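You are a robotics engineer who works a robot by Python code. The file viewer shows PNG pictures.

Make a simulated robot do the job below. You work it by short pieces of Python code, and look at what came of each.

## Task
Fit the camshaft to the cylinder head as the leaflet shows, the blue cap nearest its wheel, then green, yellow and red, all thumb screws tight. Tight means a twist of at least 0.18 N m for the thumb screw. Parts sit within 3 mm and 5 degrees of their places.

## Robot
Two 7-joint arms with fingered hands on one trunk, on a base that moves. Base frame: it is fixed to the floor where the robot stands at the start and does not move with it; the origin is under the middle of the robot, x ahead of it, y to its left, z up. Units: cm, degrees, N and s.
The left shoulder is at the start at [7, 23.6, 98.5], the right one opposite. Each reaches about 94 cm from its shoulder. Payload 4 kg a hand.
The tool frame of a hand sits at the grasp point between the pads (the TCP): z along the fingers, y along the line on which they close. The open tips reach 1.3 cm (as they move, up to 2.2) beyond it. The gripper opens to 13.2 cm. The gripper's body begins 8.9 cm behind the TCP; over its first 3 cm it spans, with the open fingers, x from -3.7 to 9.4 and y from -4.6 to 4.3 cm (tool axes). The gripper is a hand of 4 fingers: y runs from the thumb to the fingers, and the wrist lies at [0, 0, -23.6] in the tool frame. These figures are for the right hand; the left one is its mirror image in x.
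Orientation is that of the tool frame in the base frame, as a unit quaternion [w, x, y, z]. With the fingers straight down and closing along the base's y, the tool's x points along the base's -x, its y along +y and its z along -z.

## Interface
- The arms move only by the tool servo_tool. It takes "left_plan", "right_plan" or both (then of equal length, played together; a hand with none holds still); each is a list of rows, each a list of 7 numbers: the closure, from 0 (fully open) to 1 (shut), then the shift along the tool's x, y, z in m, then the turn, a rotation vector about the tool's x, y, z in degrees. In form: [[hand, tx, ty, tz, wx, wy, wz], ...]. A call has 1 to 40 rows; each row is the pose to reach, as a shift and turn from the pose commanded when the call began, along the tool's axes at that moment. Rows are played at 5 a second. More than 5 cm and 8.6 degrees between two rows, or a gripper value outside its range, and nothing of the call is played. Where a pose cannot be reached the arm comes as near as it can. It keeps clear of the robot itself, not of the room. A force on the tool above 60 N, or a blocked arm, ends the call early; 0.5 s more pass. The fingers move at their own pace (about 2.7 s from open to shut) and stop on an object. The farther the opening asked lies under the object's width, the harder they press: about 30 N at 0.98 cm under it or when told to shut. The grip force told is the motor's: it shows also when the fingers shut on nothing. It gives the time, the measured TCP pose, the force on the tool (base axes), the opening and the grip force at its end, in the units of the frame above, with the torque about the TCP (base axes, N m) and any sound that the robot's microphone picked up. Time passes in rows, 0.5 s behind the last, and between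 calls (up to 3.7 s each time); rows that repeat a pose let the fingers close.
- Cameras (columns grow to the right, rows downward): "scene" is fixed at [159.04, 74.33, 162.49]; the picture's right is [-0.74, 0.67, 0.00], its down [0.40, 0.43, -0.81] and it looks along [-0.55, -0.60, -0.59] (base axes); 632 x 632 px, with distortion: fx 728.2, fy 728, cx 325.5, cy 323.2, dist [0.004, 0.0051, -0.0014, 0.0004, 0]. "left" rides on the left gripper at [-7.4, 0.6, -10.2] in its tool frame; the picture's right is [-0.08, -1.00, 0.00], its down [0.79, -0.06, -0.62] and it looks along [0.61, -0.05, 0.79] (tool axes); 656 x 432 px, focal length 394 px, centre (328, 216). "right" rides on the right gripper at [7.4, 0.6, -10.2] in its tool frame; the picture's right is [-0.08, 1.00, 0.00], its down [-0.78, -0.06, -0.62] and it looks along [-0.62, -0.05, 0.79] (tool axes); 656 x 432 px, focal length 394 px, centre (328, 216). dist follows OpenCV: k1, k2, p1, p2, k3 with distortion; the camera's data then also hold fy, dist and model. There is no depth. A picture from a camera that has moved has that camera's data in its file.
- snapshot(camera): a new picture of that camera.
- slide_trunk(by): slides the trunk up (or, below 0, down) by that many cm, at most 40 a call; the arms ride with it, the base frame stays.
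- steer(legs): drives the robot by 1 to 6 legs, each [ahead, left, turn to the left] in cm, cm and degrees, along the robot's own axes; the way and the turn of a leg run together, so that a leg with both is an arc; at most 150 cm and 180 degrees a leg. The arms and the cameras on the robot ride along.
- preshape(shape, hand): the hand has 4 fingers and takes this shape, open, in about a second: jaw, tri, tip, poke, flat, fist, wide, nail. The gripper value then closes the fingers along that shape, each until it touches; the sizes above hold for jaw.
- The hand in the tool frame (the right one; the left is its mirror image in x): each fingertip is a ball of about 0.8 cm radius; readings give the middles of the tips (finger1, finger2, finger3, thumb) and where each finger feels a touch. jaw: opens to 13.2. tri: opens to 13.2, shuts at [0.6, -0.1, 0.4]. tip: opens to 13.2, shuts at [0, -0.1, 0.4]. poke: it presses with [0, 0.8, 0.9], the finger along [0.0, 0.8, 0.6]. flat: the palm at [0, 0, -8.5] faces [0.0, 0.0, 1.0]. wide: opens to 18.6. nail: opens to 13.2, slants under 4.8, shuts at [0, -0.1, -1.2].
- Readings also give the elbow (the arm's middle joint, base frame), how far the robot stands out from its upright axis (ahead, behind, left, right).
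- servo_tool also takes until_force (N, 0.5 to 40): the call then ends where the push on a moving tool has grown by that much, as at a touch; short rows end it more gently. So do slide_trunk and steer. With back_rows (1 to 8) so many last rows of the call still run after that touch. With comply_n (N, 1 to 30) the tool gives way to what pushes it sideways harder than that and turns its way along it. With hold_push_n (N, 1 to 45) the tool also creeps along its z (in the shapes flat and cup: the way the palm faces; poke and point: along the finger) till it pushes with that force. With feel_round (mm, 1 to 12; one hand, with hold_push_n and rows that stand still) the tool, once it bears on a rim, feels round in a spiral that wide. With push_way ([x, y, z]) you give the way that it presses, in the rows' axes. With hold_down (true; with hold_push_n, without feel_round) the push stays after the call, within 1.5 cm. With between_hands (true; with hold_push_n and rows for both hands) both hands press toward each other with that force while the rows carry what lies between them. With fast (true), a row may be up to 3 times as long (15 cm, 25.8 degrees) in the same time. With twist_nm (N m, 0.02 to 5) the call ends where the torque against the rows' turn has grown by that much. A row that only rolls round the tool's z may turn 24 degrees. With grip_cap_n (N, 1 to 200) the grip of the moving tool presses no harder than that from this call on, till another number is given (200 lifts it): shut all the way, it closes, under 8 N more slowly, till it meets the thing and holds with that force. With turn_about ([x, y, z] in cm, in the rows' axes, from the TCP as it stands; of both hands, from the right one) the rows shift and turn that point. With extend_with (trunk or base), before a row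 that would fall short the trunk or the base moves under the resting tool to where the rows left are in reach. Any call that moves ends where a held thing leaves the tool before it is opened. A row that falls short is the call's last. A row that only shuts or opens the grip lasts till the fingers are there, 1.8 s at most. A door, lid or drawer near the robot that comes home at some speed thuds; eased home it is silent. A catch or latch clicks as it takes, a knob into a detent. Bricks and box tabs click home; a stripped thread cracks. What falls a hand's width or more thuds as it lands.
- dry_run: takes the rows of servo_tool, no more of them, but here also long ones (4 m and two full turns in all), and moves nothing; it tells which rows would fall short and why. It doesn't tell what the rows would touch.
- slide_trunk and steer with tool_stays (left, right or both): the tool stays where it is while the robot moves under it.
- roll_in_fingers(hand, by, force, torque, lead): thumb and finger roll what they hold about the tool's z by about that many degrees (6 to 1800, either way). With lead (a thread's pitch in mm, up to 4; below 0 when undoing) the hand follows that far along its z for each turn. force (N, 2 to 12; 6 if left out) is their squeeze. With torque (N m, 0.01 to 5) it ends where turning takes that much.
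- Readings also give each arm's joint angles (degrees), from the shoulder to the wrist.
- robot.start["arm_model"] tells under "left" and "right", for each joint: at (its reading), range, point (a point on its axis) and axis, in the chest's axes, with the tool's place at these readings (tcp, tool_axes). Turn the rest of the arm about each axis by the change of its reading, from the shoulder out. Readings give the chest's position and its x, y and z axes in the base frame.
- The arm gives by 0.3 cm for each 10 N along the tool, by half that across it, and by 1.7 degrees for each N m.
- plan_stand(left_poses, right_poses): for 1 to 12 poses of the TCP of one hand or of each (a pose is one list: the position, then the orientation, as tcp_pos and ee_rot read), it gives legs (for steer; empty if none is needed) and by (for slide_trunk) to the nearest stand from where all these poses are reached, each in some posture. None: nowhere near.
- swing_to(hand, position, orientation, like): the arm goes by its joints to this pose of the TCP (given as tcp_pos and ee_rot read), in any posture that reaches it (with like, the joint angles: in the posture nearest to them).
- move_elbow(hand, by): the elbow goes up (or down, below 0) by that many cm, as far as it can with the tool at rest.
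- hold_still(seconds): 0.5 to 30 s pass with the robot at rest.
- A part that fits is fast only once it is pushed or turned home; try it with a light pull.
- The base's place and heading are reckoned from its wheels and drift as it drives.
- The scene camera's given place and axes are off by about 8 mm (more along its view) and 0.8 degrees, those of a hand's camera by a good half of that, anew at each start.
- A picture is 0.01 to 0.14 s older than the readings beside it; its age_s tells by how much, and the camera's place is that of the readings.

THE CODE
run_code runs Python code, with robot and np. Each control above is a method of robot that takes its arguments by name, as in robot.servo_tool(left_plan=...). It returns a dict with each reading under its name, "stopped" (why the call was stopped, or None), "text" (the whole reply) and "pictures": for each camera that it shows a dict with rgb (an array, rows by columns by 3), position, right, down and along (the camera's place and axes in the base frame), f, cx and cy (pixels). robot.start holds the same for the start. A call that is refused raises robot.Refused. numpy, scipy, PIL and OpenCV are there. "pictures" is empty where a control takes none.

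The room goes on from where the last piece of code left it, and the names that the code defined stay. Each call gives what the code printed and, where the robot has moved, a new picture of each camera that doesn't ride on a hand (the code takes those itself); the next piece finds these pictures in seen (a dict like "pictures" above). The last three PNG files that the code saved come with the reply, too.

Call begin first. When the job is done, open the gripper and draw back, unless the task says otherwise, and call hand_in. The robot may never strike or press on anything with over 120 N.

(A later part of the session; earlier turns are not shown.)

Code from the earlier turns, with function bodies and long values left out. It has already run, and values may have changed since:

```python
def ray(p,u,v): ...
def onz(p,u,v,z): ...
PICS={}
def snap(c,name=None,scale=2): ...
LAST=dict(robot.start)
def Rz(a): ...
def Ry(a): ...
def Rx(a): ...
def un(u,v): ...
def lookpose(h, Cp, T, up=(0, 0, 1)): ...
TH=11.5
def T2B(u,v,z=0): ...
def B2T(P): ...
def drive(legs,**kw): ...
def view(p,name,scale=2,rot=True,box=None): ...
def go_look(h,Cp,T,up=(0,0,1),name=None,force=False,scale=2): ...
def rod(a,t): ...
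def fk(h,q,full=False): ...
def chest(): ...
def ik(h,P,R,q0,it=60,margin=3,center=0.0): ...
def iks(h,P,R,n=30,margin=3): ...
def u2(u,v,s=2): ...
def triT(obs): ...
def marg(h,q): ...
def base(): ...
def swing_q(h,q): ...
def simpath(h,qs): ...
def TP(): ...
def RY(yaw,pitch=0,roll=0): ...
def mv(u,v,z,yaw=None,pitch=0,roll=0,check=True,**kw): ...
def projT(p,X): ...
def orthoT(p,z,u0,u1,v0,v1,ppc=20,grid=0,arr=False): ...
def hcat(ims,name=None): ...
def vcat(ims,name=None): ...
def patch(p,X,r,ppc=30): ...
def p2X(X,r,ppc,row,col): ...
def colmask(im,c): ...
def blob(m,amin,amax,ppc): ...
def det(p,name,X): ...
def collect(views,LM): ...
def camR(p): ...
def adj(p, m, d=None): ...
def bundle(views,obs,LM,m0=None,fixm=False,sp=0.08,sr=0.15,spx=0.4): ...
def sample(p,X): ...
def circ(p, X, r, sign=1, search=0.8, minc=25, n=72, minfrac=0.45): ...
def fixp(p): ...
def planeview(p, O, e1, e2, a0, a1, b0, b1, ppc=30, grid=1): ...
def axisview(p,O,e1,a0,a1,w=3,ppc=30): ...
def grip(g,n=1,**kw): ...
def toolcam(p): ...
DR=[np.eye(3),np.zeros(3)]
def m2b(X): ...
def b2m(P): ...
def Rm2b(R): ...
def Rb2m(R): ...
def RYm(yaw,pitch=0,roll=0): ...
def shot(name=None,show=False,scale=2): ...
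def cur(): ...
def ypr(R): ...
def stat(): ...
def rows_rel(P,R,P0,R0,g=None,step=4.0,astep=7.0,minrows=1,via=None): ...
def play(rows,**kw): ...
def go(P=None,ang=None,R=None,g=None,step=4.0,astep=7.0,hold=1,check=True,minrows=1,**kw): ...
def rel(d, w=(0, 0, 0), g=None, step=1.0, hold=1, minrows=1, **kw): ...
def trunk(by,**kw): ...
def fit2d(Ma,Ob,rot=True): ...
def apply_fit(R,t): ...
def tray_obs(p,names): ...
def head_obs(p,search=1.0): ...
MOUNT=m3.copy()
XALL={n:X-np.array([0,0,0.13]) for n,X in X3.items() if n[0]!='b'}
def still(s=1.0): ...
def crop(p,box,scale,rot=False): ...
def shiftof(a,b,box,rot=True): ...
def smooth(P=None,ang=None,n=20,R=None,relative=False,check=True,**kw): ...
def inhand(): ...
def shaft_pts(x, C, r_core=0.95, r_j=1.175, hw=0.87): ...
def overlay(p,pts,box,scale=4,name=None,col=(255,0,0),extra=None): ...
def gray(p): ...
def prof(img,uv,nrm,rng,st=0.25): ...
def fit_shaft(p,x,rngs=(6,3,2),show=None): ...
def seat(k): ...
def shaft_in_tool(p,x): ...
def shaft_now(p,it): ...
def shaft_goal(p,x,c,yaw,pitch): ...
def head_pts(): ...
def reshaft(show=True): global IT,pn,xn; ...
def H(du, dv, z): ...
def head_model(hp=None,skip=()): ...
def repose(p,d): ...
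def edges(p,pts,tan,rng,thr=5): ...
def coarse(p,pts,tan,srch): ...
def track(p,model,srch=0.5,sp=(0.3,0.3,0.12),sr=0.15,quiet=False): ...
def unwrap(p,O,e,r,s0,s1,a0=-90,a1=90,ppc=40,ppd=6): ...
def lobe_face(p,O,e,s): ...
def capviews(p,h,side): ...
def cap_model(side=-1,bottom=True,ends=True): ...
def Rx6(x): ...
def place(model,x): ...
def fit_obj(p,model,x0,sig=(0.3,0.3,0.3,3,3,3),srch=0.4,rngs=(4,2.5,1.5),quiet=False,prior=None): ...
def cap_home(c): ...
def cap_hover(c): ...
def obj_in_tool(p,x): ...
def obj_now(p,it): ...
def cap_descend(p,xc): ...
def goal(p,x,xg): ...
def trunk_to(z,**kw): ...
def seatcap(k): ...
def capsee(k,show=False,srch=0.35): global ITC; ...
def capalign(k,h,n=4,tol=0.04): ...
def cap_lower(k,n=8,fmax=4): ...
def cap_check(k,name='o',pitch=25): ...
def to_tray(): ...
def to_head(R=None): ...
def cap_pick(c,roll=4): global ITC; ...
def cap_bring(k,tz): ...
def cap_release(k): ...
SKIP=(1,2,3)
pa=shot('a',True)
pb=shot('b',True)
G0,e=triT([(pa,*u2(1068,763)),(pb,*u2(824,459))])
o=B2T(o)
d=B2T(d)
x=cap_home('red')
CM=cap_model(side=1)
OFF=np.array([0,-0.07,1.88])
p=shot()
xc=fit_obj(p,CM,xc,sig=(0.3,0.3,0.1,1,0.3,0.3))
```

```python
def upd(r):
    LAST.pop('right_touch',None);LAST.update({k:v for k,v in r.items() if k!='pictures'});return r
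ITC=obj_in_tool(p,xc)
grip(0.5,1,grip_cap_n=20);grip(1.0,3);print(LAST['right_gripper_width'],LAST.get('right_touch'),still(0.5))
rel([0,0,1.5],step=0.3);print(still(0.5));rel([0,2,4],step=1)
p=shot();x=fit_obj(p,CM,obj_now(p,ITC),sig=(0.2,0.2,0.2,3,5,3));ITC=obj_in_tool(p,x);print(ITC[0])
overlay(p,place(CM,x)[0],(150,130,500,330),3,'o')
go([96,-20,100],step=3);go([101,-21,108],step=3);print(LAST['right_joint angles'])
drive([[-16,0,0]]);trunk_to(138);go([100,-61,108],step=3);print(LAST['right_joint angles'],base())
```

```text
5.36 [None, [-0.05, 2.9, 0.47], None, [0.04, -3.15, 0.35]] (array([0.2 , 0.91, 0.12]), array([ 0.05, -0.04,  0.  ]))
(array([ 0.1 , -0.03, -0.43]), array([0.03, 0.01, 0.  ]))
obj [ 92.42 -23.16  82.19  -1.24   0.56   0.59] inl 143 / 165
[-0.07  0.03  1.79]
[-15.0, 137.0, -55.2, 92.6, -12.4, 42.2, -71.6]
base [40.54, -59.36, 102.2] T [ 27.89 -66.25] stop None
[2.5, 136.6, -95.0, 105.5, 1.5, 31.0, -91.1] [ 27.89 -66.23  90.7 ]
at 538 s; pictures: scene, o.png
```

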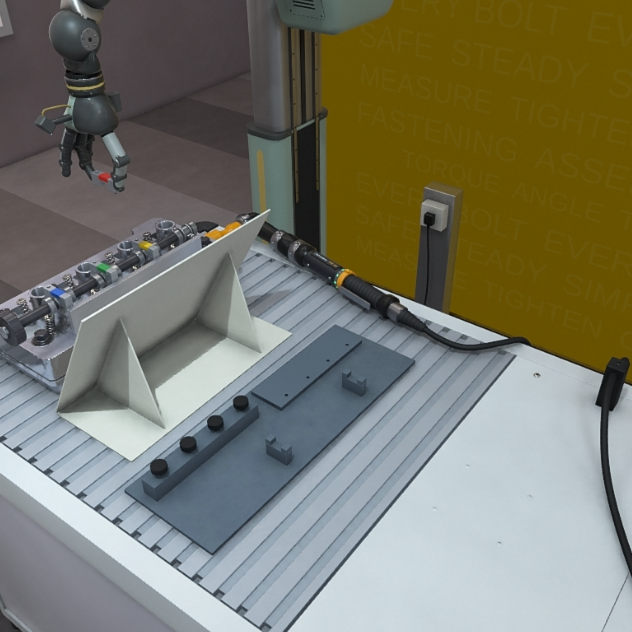

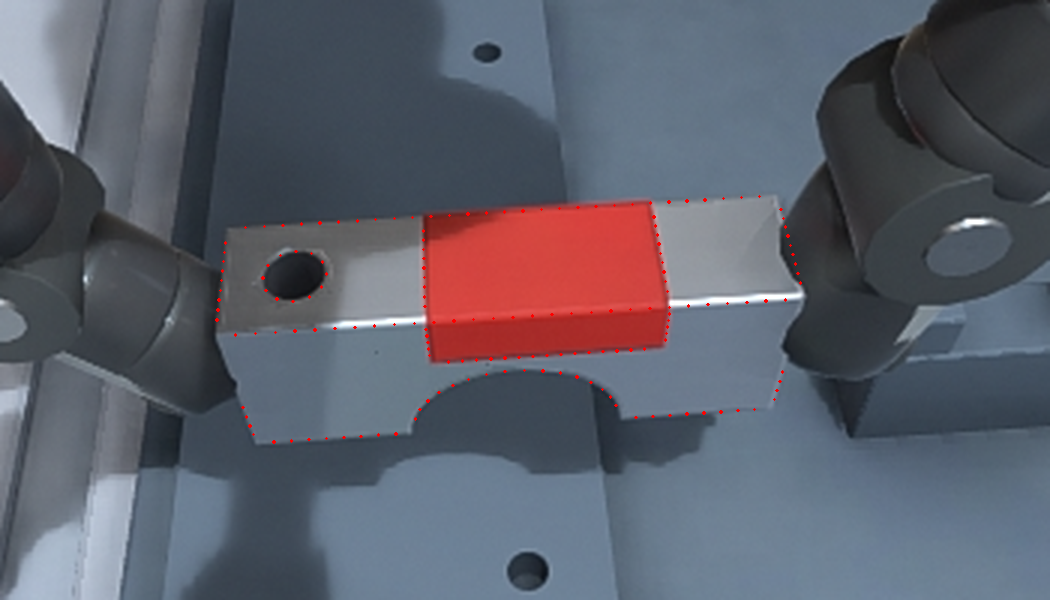

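```python
def capsee(k,show=False,srch=0.35):
    global ITC
    p=shot();q=track(p,head_model(skip=SKIP),srch=srch,quiet=True)
    x=fit_obj(q,CM,obj_now(q,ITC),sig=(0.15,0.15,0.15,2,3,2),srch=0.15,quiet=True);ITC=obj_in_tool(q,x)
    e=x-seatcap(k);print('cap-seat',e,'| intool',ITC[0],'| trk',q['d'][:3])
    if show:overlay(q,place(CM,x)[0],(150,130,500,432),3,show,extra=head_model(skip=SKIP)[0])
    return q,x,e
go([92,-61.8,98],step=3);p=shot();q=track(p,head_model(skip=SKIP),srch=0.9)
apply_fit(np.eye(3),-q['d'][:3]*[1,1,0])
p=shot();xg=seatcap(0);xg[2]+=5
P,R=goal(p,obj_now(p,ITC),xg);go(P,R=R,step=2);print(LAST['right_joint angles'])
capsee(0,'a',srch=0.6)
capalign(0,2.4,n=2);capalign(0,1.5);capsee(0,'o');
```

```text
track d [-0.3   0.1   0.05 -0.27 -0.21  0.03] inl 118 / 150
[2.7, 126.2, -97.9, 129.9, 3.4, -4.1, -94.5]
cap-seat [ 0.14  0.08  5.11 -0.1   0.73  0.05] | intool [-0.08  0.02  1.8 ] | trk [ 0.11 -0.09 -0.03]
cap-seat [ 0.14  0.09  5.11 -0.07  0.8   0.04] | intool [-0.08  0.02  1.8 ] | trk [ 0.11 -0.09 -0.03]
cap-seat [-0.02  0.05  2.24  0.02 -0.75  0.35] | intool [-0.06  0.02  1.8 ] | trk [ 0.13 -0.06  0.03]
cap-seat [-0.04  0.04  2.22  0.14 -0.71  0.43] | intool [-0.06  0.02  1.8 ] | trk [ 0.12 -0.07  0.02]
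cap-seat [ 0.09 -0.    1.54 -0.21 -0.15 -0.15] | intool [-0.05  0.02  1.79] | trk [0.19 0.11 0.02]
cap-seat [-0.   -0.02  1.45  0.38 -0.3  -0.24] | intool [-0.05  0.02  1.8 ] | trk [0.06 0.04 0.06]
cap-seat [ 0.   -0.02  1.46  0.33 -0.29 -0.19] | intool [-0.05  0.02  1.79] | trk [0.06 0.04 0.06]
at 545 s; pictures: scene, a.png, o.png
```

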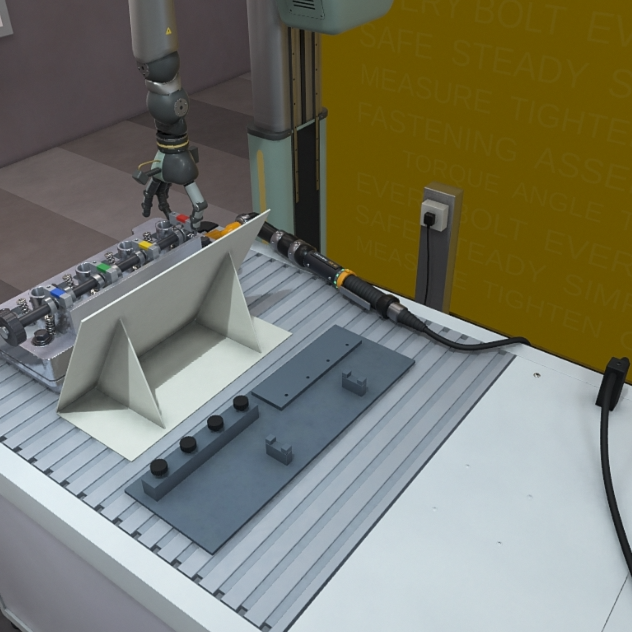

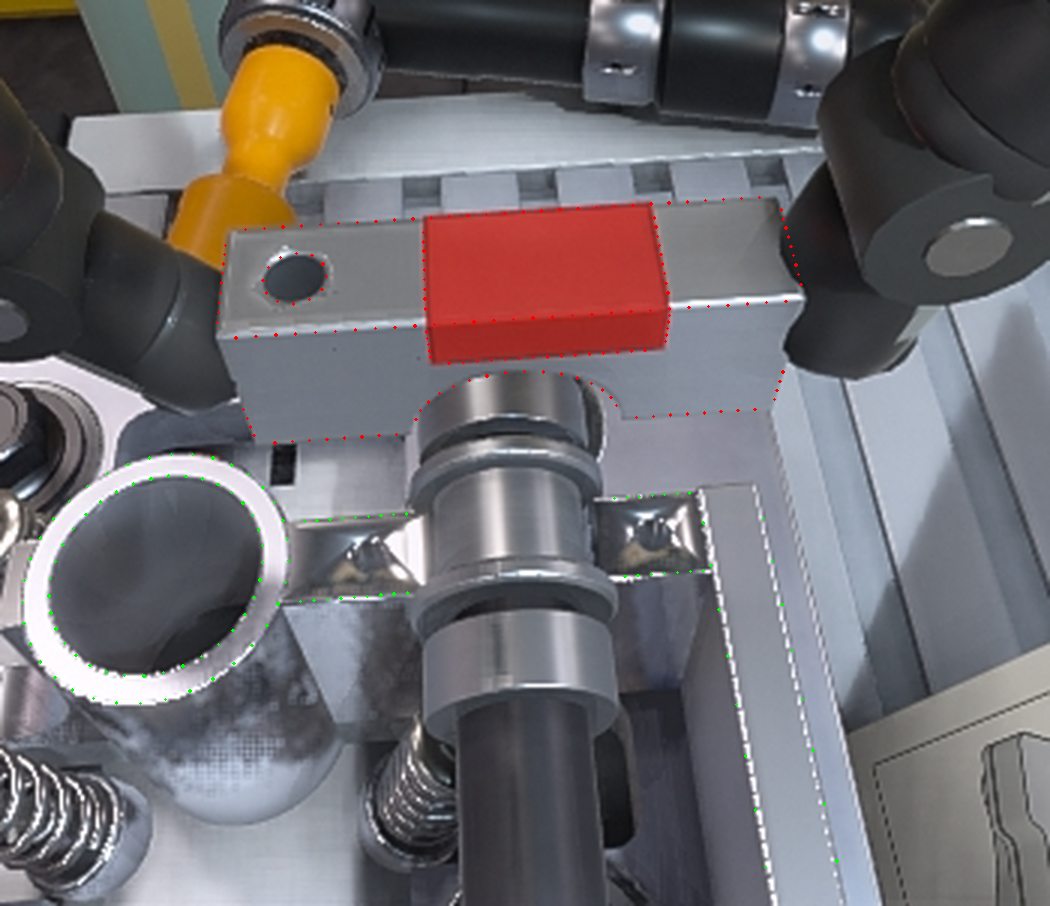

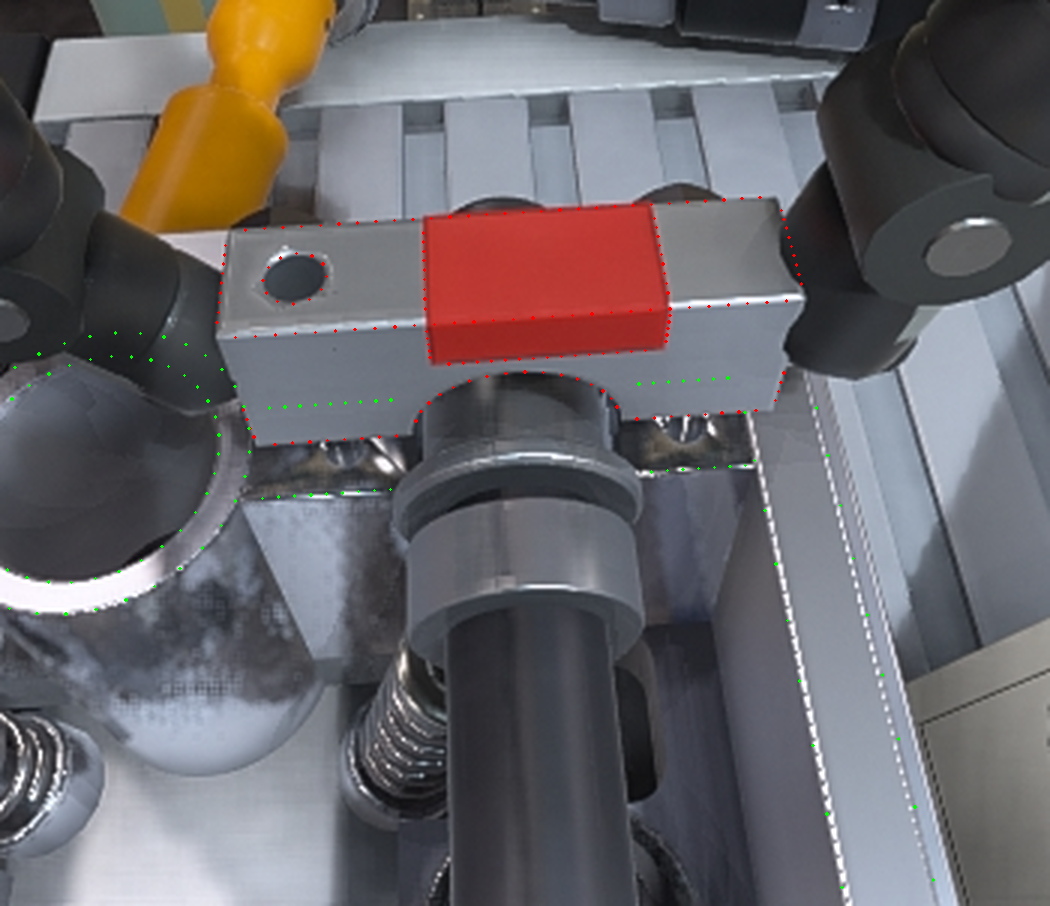

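```python
def cap_lower(k,n=8,fmax=4,off=(0,0)):
    for i in range(n):
        q,x,e=capsee(k)
        c=-(e[:2]-off)*0.6 if e[2]>0.55 else np.zeros(2)
        rel([c[0],c[1],-0.2],hold=3)
        F=Rb2m(np.array(LAST['right_mean force']));print('   F',F,'M',Rb2m(np.array(LAST['right_moment'])))
        if F[2]>fmax:break
    return capsee(k,'o')
q,x,e=cap_lower(0,n=11,off=(0.05,0))
```

```text
cap-seat [-0.01 -0.02  1.45  0.35 -0.65 -0.3 ] | intool [-0.05  0.02  1.8 ] | trk [0.05 0.04 0.06]
   F [ 0.08 -0.43 -0.34] M [-0.   -0.02  0.02]
cap-seat [ 0.01 -0.04  1.28  0.28 -0.24 -0.31] | intool [-0.05  0.02  1.81] | trk [-0.05  0.07  0.07]
   F [-0.12  0.13 -0.7 ] M [ 0.01 -0.03  0.01]
cap-seat [ 0.04  0.    1.11  0.25 -0.09 -0.27] | intool [-0.05  0.02  1.79] | trk [0.08 0.03 0.04]
   F [ 0.16  0.06 -0.38] M [ 0.03 -0.01  0.  ]
cap-seat [ 0.07 -0.05  0.9   0.34 -0.12 -0.41] | intool [-0.05  0.02  1.79] | trk [0.02 0.11 0.08]
   F [-0.1   0.37 -0.46] M [-0.02 -0.02  0.02]
cap-seat [ 0.03 -0.02  0.7   0.35 -0.01 -0.33] | intool [-0.06  0.02  1.79] | trk [0.11 0.03 0.03]
   F [-0.1  -0.   -0.28] M [ 0.01 -0.   -0.01]
cap-seat [ 0.04  0.    0.5   0.44  0.02 -0.4 ] | intool [-0.06  0.03  1.79] | trk [0.05 0.14 0.01]
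   F [-0.08  0.27 -0.52] M [0.02 0.02 0.03]
cap-seat [ 0.03  0.05  0.31  0.52  0.75 -0.49] | intool [-0.08  0.03  1.79] | trk [ 0.23 -0.14  0.  ]
   F [-0.16  0.35  0.12] M [-0.   -0.01 -0.02]
cap-seat [-0.01 -0.03  0.07  0.68  1.28 -0.29] | intool [-0.1   0.03  1.79] | trk [ 0.07  0.01 -0.06]
   F [-0.12 -0.62  1.89] M [0.02 0.02 0.02]
cap-seat [-0.   -0.01  0.04  0.73  1.31  0.  ] | intool [-0.1   0.03  1.78] | trk [ 0.07  0.01 -0.08]
   F [ 0.01 -1.48  6.52] M [0.13 0.06 0.01]
cap-seat [-0.01  0.    0.01  0.58  1.36  0.45] | intool [-0.1   0.05  1.73] | trk [0.09 0.07 0.02]
at 553 s; pictures: scene, o.png
```

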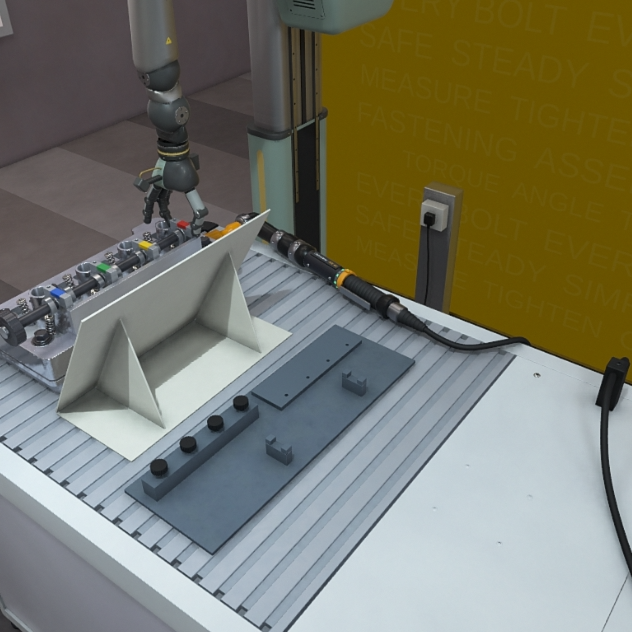

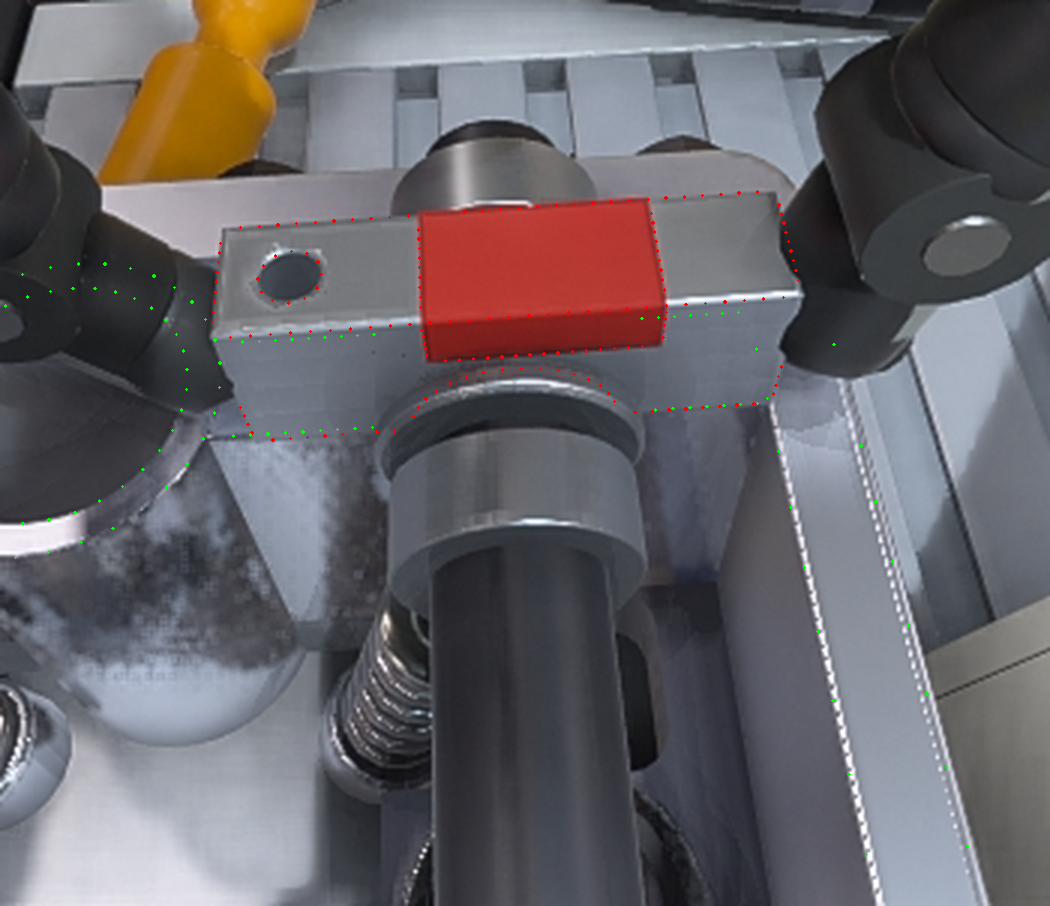

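```python
rel([0,0.05,0.1]);cap_release(0);SKIP=(0,1,2,3)
go([86,-63,98],180,g=0.0)
def capfit_top(q,k):
    P,T=cap_model(bottom=False);m=P[:,2]>2.19;M_=(P[m],T[m]);s=seatcap(k)
    x=fit_obj(q,M_,s,sig=(0.2,0.2,0.1,2,0.2,0.5),srch=0.3,quiet=True);print(k,'cap-seat',x-s);return place(M_,x)[0]
ims=[]
for u,ks in((87,(0,1)),(107,(2,3))):
    go([u,-64,97],(90,12));p=shot();q=track(p,head_model(skip=SKIP),srch=0.6)
    ims.append(overlay(q,np.vstack([capfit_top(q,k) for k in ks]),(100,100,620,400),2.5))
vcat(ims,'o');
```

```text
open 6.71 (array([ 0.21, -0.4 ,  0.35]), array([ 0.02, -0.02, -0.01]))
track d [ 0.14  0.08  0.01 -0.08 -0.03 -0.05] inl 176 / 198
0 cap-seat [ 0.03  0.04  0.03  0.59  0.04 -0.21]
1 cap-seat [ 0.04 -0.01 -0.04 -0.51  0.   -0.16]
track d [ 0.08  0.11  0.04 -0.05 -0.11 -0.07] inl 195 / 220
2 cap-seat [-0.01 -0.04 -0.01  0.2   0.01 -0.41]
3 cap-seat [ 0.04  0.03 -0.06  0.21  0.07 -0.11]
at 567 s; pictures: scene, o.png
```

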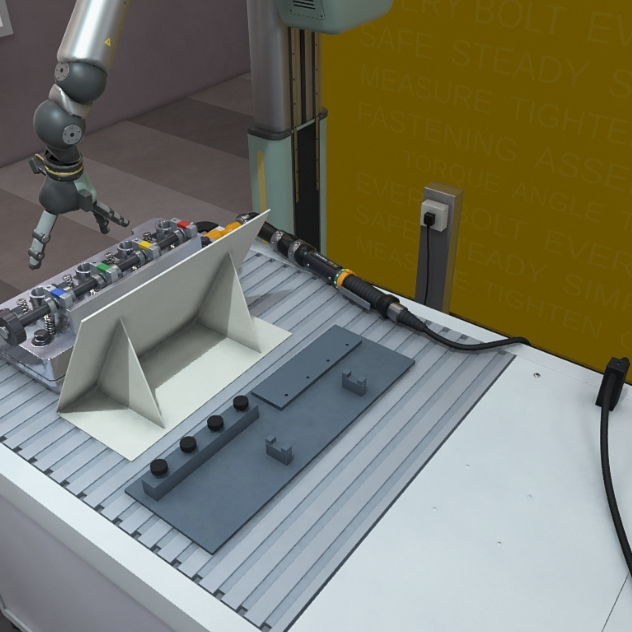

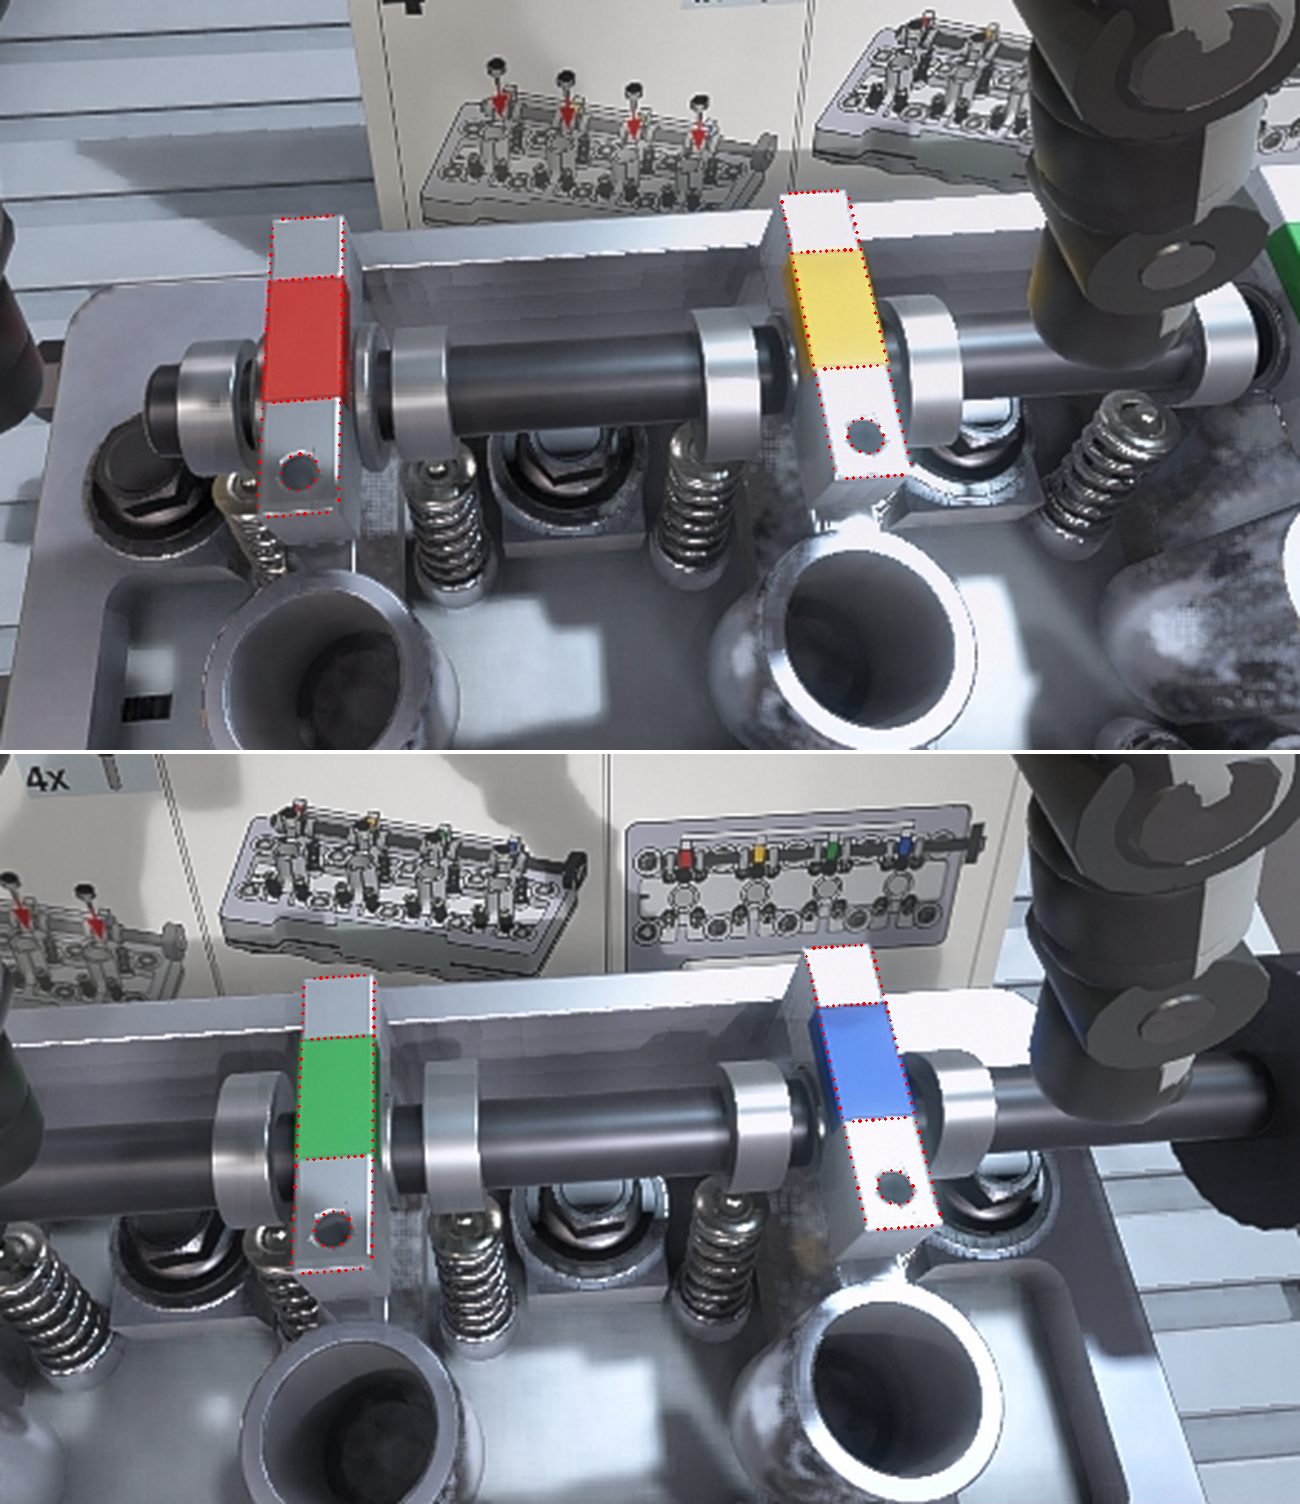

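```python
def basem():
    b=LAST['robot x, y, heading'];t=b2m([b[0],b[1],0]);return np.array([t[0],t[1],b[2]-TH-np.degrees(np.arctan2(DR[0][1,0],DR[0][0,0]))])
def drive_to(u,v):
    b=basem();d=Rz(-b[2])@np.array([u-b[0],v-b[1],0]);upd(robot.steer(legs=[[float(d[0]),float(d[1]),0]]));print('base',basem(),LAST['stopped'])
print(basem())
go([104,-61,102],0,step=3);go([103,-60,108],0);trunk_to(136)
drive_to(28.5,-33)
go([103,-24,100],0);trunk_to(124)
go([104,-25,90],(0,5));p=shot('a',True)
Ma,Ob=tray_obs(p,['s_0','s_1','s_2','s_3']);print(Ma,Ob);print(LAST['right_joint angles'])
p=snap('left');PICS['gap2']=p;view(p,'gap',1.5,rot=False)
```

```text
[ 28.29 -66.34  90.96]
base [ 29.01 -32.99  90.46] None
[array([107.36, -25.46,  80.73]), array([113.39, -25.58,  80.7 ]), array([119.45, -25.71,  80.66]), array([125.36, -25.74,  80.75])] [array([107.45, -24.92,  80.73]), array([113.52, -25.04,  80.7 ]), array([119.61, -25.15,  80.66]), array([125.49, -25.25,  80.75])]
[32.8, 124.4, -91.2, 88.2, -39.1, 33.9, 68.6]
at 578 s; pictures: scene, a.png, gap.png
```

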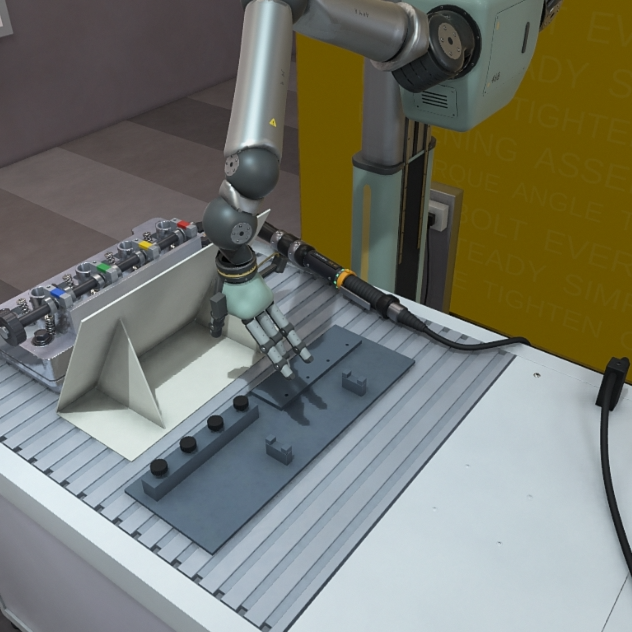

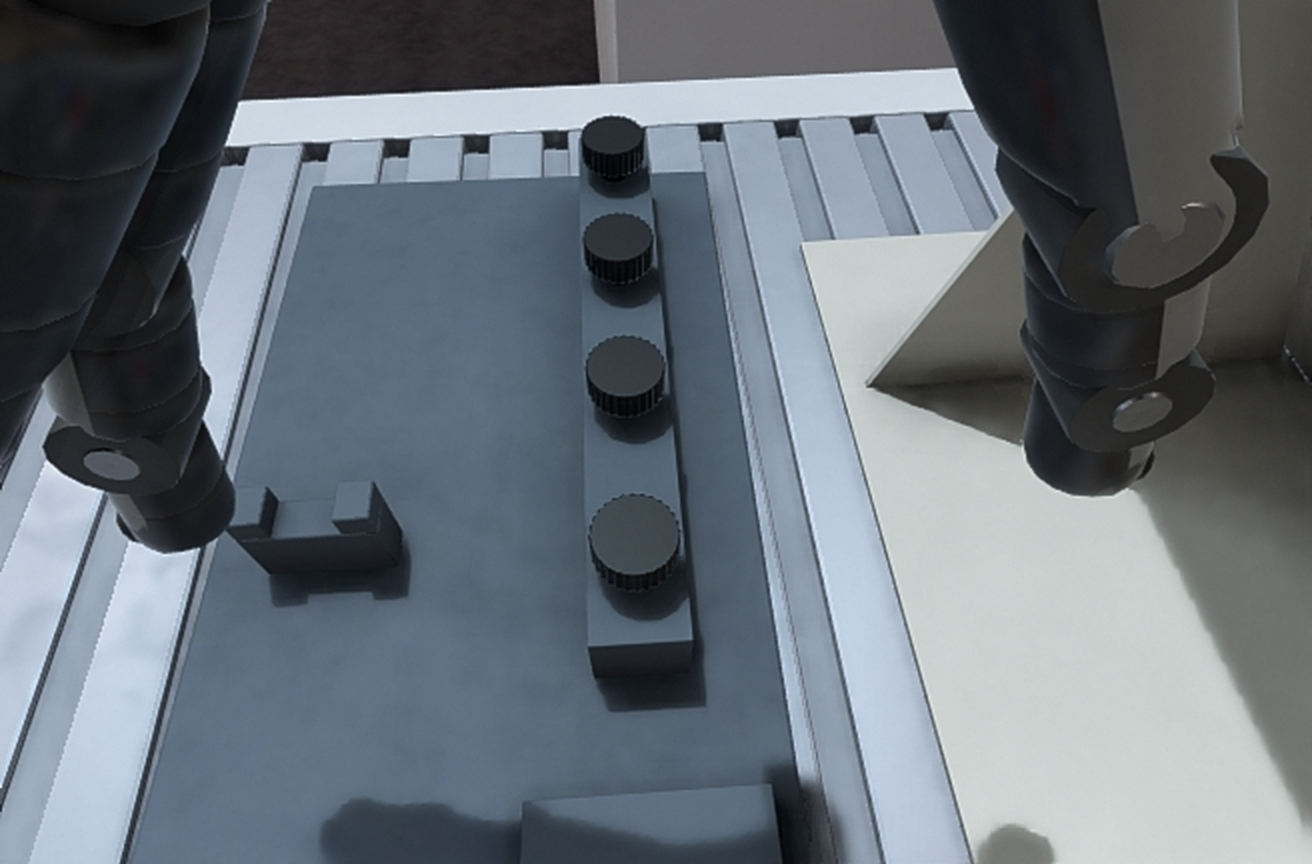

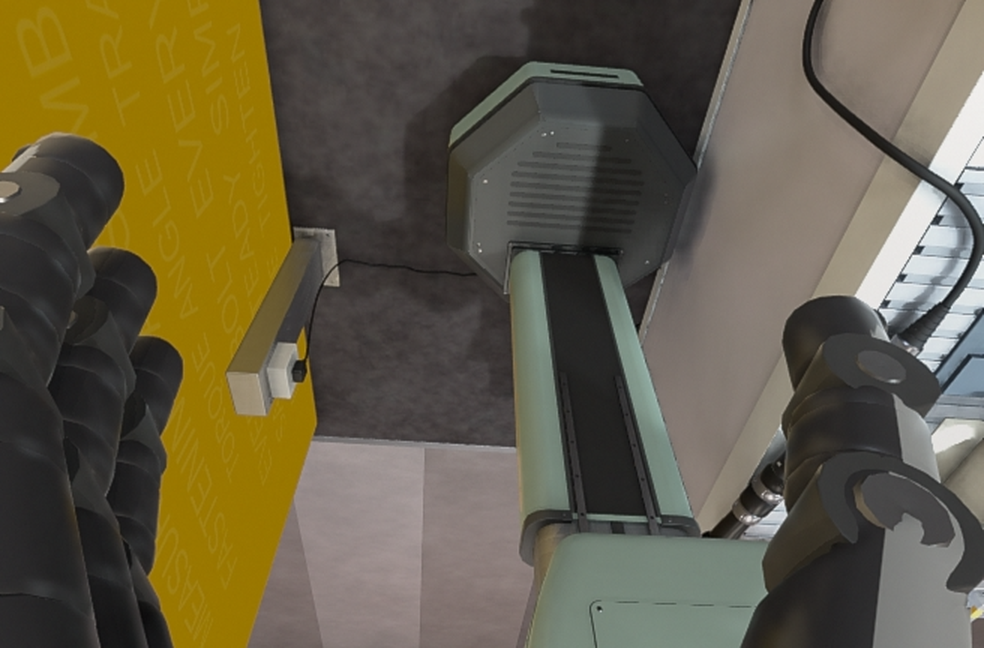

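```python
apply_fit(*fit2d(Ma,Ob,rot=False))
def circ_model(r,z,a0=0,a1=360,st=10):
    a=np.radians(np.arange(a0,a1,st));return np.stack([r*np.cos(a),r*np.sin(a),0*a+z],1),np.stack([-np.sin(a),np.cos(a),0*a],1)
def cat(*ms): return np.vstack([m[0] for m in ms]),np.vstack([m[1] for m in ms])
s=XALL['s_0']
go([s[0],s[1],84],(0,0,0),g=0.68,step=2)
p=shot('sc0');x=fit_obj(p,circ_model(1.2,0),np.r_[s,0,0,0],sig=(0.3,0.3,0.05,0.01,0.01,0.01));print(p['P'])
a=overlay(p,place(cat(circ_model(1.2,0),circ_model(1.2,-1.2,120,250)),x)[0],(230,180,430,380),4)
c=adj(PICS['scr1'],MOUNT);d=det(c,'s_0',s);print(d)
s1=B2T(onz(c,*det(c,'s_1',XALL['s_1'])[0],80.73))
b=planeview(c,s1,[0,-1,0],[0,0,1],-2.5,2.5,-4,2,120,0.5)
hcat([a,b],'o');
```

```text
fit: rot 0.00 shift at centre [0.13 0.54 0.  ] res [0.04 0.01 0.05 0.04]
obj [106.9  -25.49  81.32   0.     0.     0.  ] inl 30 / 35
[107.13 -25.38  83.8 ]
(array([243.55, 189.36]), np.float64(4.621111111111111))
at 580 s; pictures: scene, o.png
```

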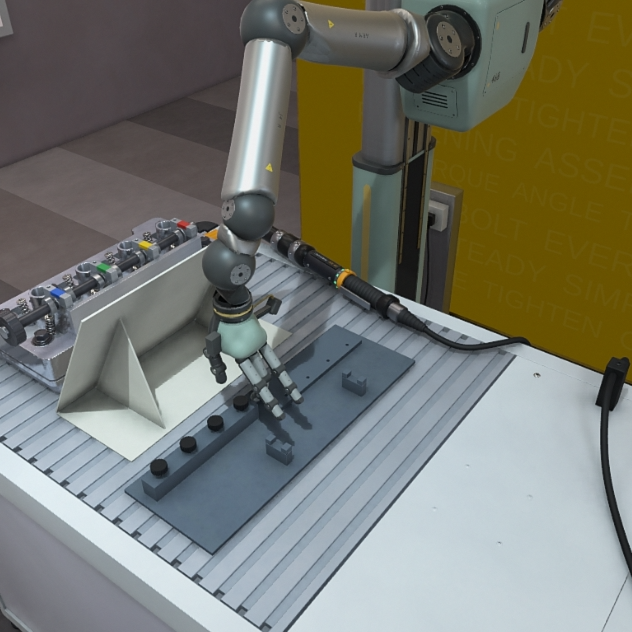

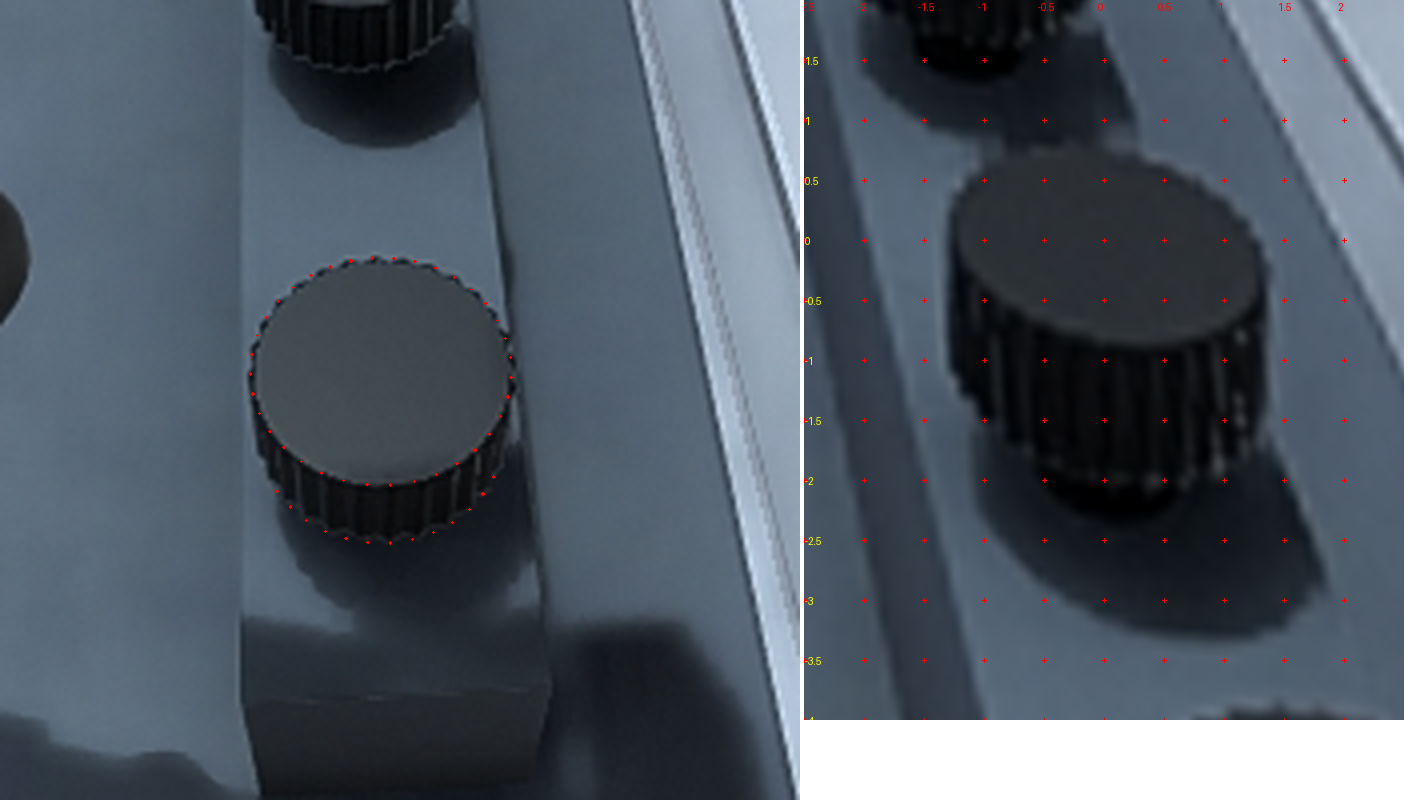

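```python
def head_center(p,X,srch=0.5,r=1.24,quiet=False):
    x=fit_obj(p,circ_model(r,0),np.r_[X,0,0,0],sig=(0.5,0.5,0.3,0.01,0.01,0.01),srch=srch,quiet=True)
    c=B2T(onz(p,*projT(p,x[:3]),X[2]))
    if not quiet:print('head',c,'z by size',round(x[2],2))
    return c
def scr_center(s,n=3,dz=-0.2):
    for i in range(n):
        p=shot();c=head_center(p,s);R=p['R']
        tgt=c+[0,0,dz-0.4]-R@np.array([0,-0.1,0.4]);e=tgt-p['P'];print('to go',e)
        if np.abs(e).max()<0.07 or i==n-1:break
        rel(e,step=0.8,until_force=3,hold=2)
    return p,c
p,c=scr_center(s,4);ITS=p['R'].T@(c-p['P']);print(ITS)
a=overlay(p,place(circ_model(1.24,0),np.r_[c,0,0,0])[0],(200,130,460,330),3)
grip(0.76,1,grip_cap_n=15);grip(1.0,3);print(LAST['right_gripper_width'],LAST['right_fingertips'],LAST.get('right_touch'),still(0.5))
for k in range(3):
    rel([0,0,1.2],step=0.3);print(still(0.5))
rel([0,0,2])
p=shot('scup');b=crop(p,(200,130,460,330),3,True);hcat([a,b],'o')
view(snap('scene'),'sc',8,rot=False,box=(200,340,300,420))
```

```text
head [107.23 -25.53  80.73] z by size 80.93
to go [ 0.09 -0.07 -3.25]
head [107.09 -25.46  80.73] z by size 80.96
to go [ 0.08  0.17 -0.05]
head [107.14 -25.6   80.73] z by size 81.02
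to go [-0.12 -0.03 -0.01]
head [107.16 -25.58  80.73] z by size 81.01
to go [-0.1   0.02  0.07]
[ 0.1  -0.08 -0.27]
2.26 [[2.31, 8.78, 0.0], [-0.08, 1.84, 0.42], [-2.26, 8.59, 0.05], [0.01, -1.99, 0.32]] [None, [0.06, 1.15, 0.41], None, [0.12, -1.23, 0.28]] (array([ 0.2 , -0.51,  0.27]), array([ 0.01, -0.  ,  0.03]))
(array([-0.3 , -0.23, -0.44]), array([-0.01, -0.03,  0.04]))
(array([-0.22, -0.16, -0.51]), array([0.02, 0.01, 0.01]))
(array([ 0.03,  0.21, -0.41]), array([ 0.02, -0.02,  0.02]))
at 593 s; pictures: scene, o.png, sc.png
```

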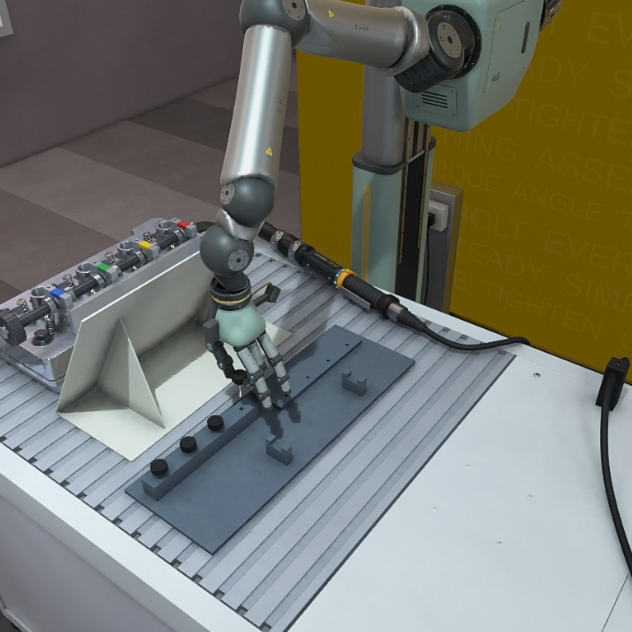

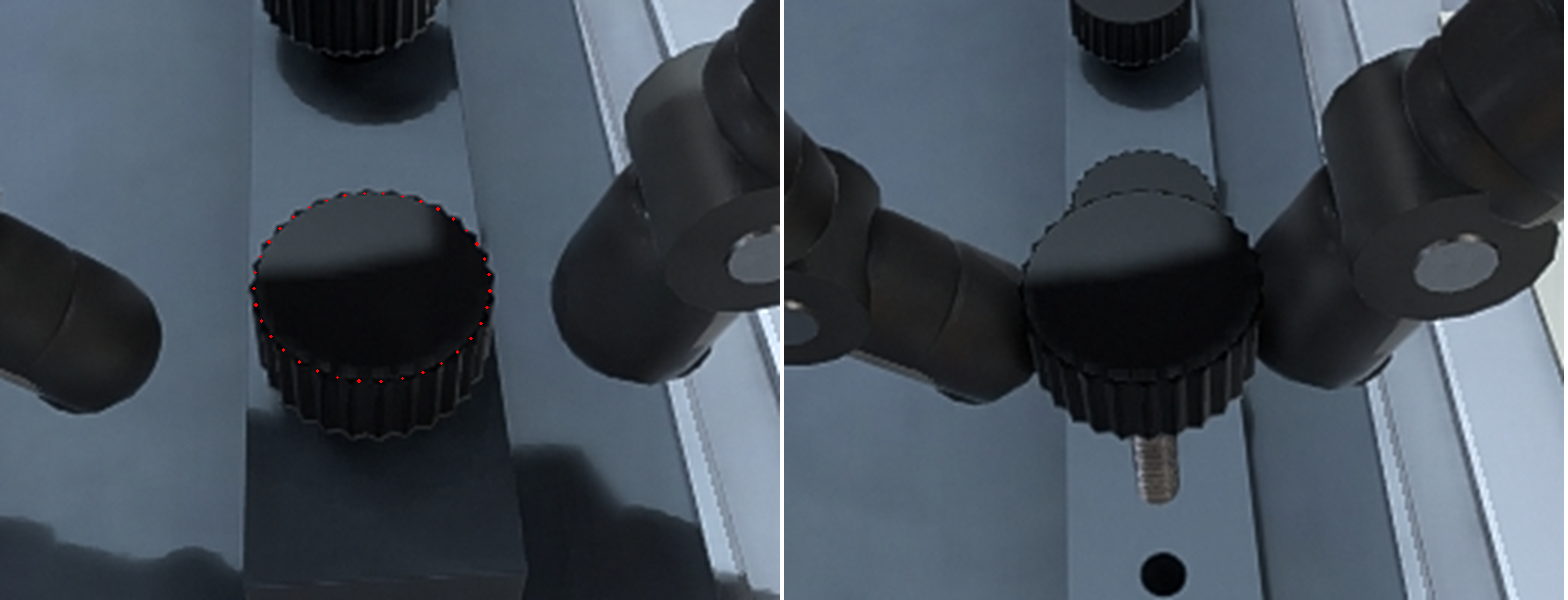

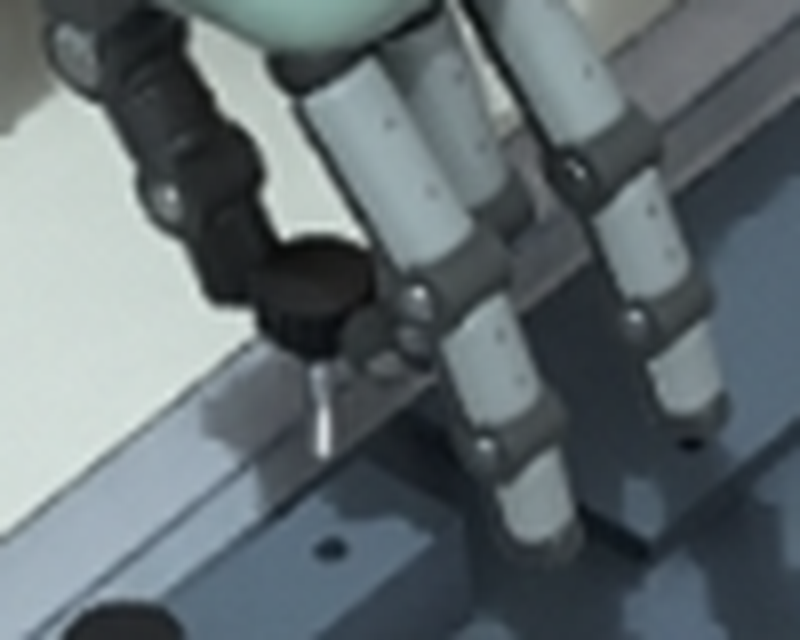

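```python
def sil_model(r,z0,z1,st=0.1):
    z=np.arange(z0,z1,st);P=[[-0.02,s*r,k] for k in z for s in(-1,1)];return np.array(P),np.tile([0,0,1.],(len(P),1))
c=p['P']+p['R']@ITS
a=planeview(p,c+[-0.22,0,0],[0,-1,0],[0,0,1],-2,2,-6,-2,150,0.25);b=planeview(p,c,[0,-1,0],[0,0,1],-2,2,-6,-2,150,0.25);hcat([a,b],'o');print(c,ypr(p['R']))
```

```text
[107.13 -25.44  86.51] [-0.06  0.01  0.04]
at 593 s; pictures: o.png
```

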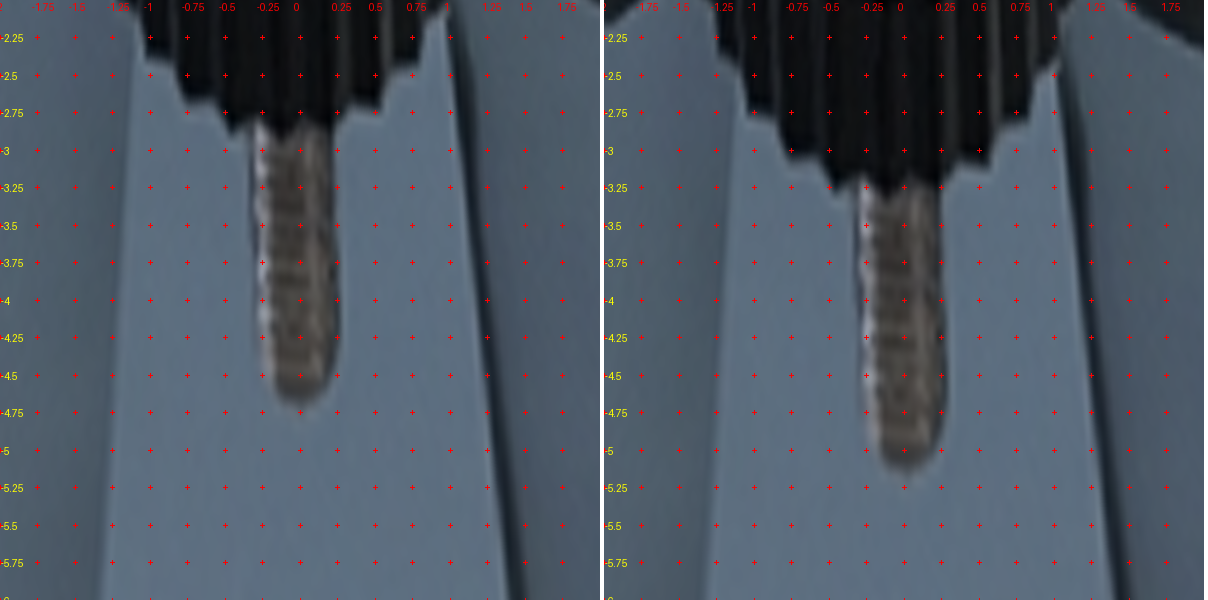

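```python
SL=4.73
def scr_model():
    a=circ_model(1.24,0);b=circ_model(1.25,-1.2,120,245,8)
    z=np.arange(-4.55,-3.3,0.06);P=np.array([[-0.02,s*0.27,k] for k in z for s in(-1,1)]);T=np.tile([0,0,1.],(len(P),1))
    t=circ_model(0.2,-SL,130,235,10)
    return cat(a,b,(P,T),t,t)
SM=scr_model()
def scr_fit(p,quiet=True):
    global ITS6
    x=fit_obj(p,SM,obj_now(p,ITS6),sig=(0.05,0.1,0.02,0.01,5,5),srch=0.1,rngs=(4,2.5,2),quiet=quiet)
    ITS6=(obj_in_tool(p,x)[0],obj_in_tool(p,x)[1])
    return x,np.array(x[:3])+Rx6(x)@[0,0,-SL]
ITS6=(ITS,p['R'].T);x,tip=scr_fit(p,False);print(ITS6[0],tip)
a=overlay(p,place(SM,x)[0],(250,170,400,320),5)
def holepos(k): 
    s=seatcap(k);return s[:3]+Rx6(s)@[0,-2.24,2.2]
def to_head_scr():
    P,_=cur()
    go([min(P[0],107),-24,92],step=2.5);trunk_to(136);go([104,-25,112],step=3)
    drive_to(28,-69.5)
to_head_scr()
go([102,-63,103],0,step=3);p=shot();q=track(p,head_model(skip=SKIP),srch=1.0);apply_fit(np.eye(3),-q['d'][:3]*[1,1,0])
b=overlay(q,head_model(skip=SKIP)[0],(150,0,550,432),2);hcat([a,b],'o');
```

```text
obj [107.15 -25.3   86.52   0.     0.4   -2.19] inl 69 / 108
[ 0.08  0.06 -0.28] [107.12 -25.48  81.79]
base [ 28.71 -69.4   91.36] None
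track d [-0.17  0.47  0.05 -0.01  0.02 -0.12] inl 101 / 110
at 602 s; pictures: scene, o.png
```

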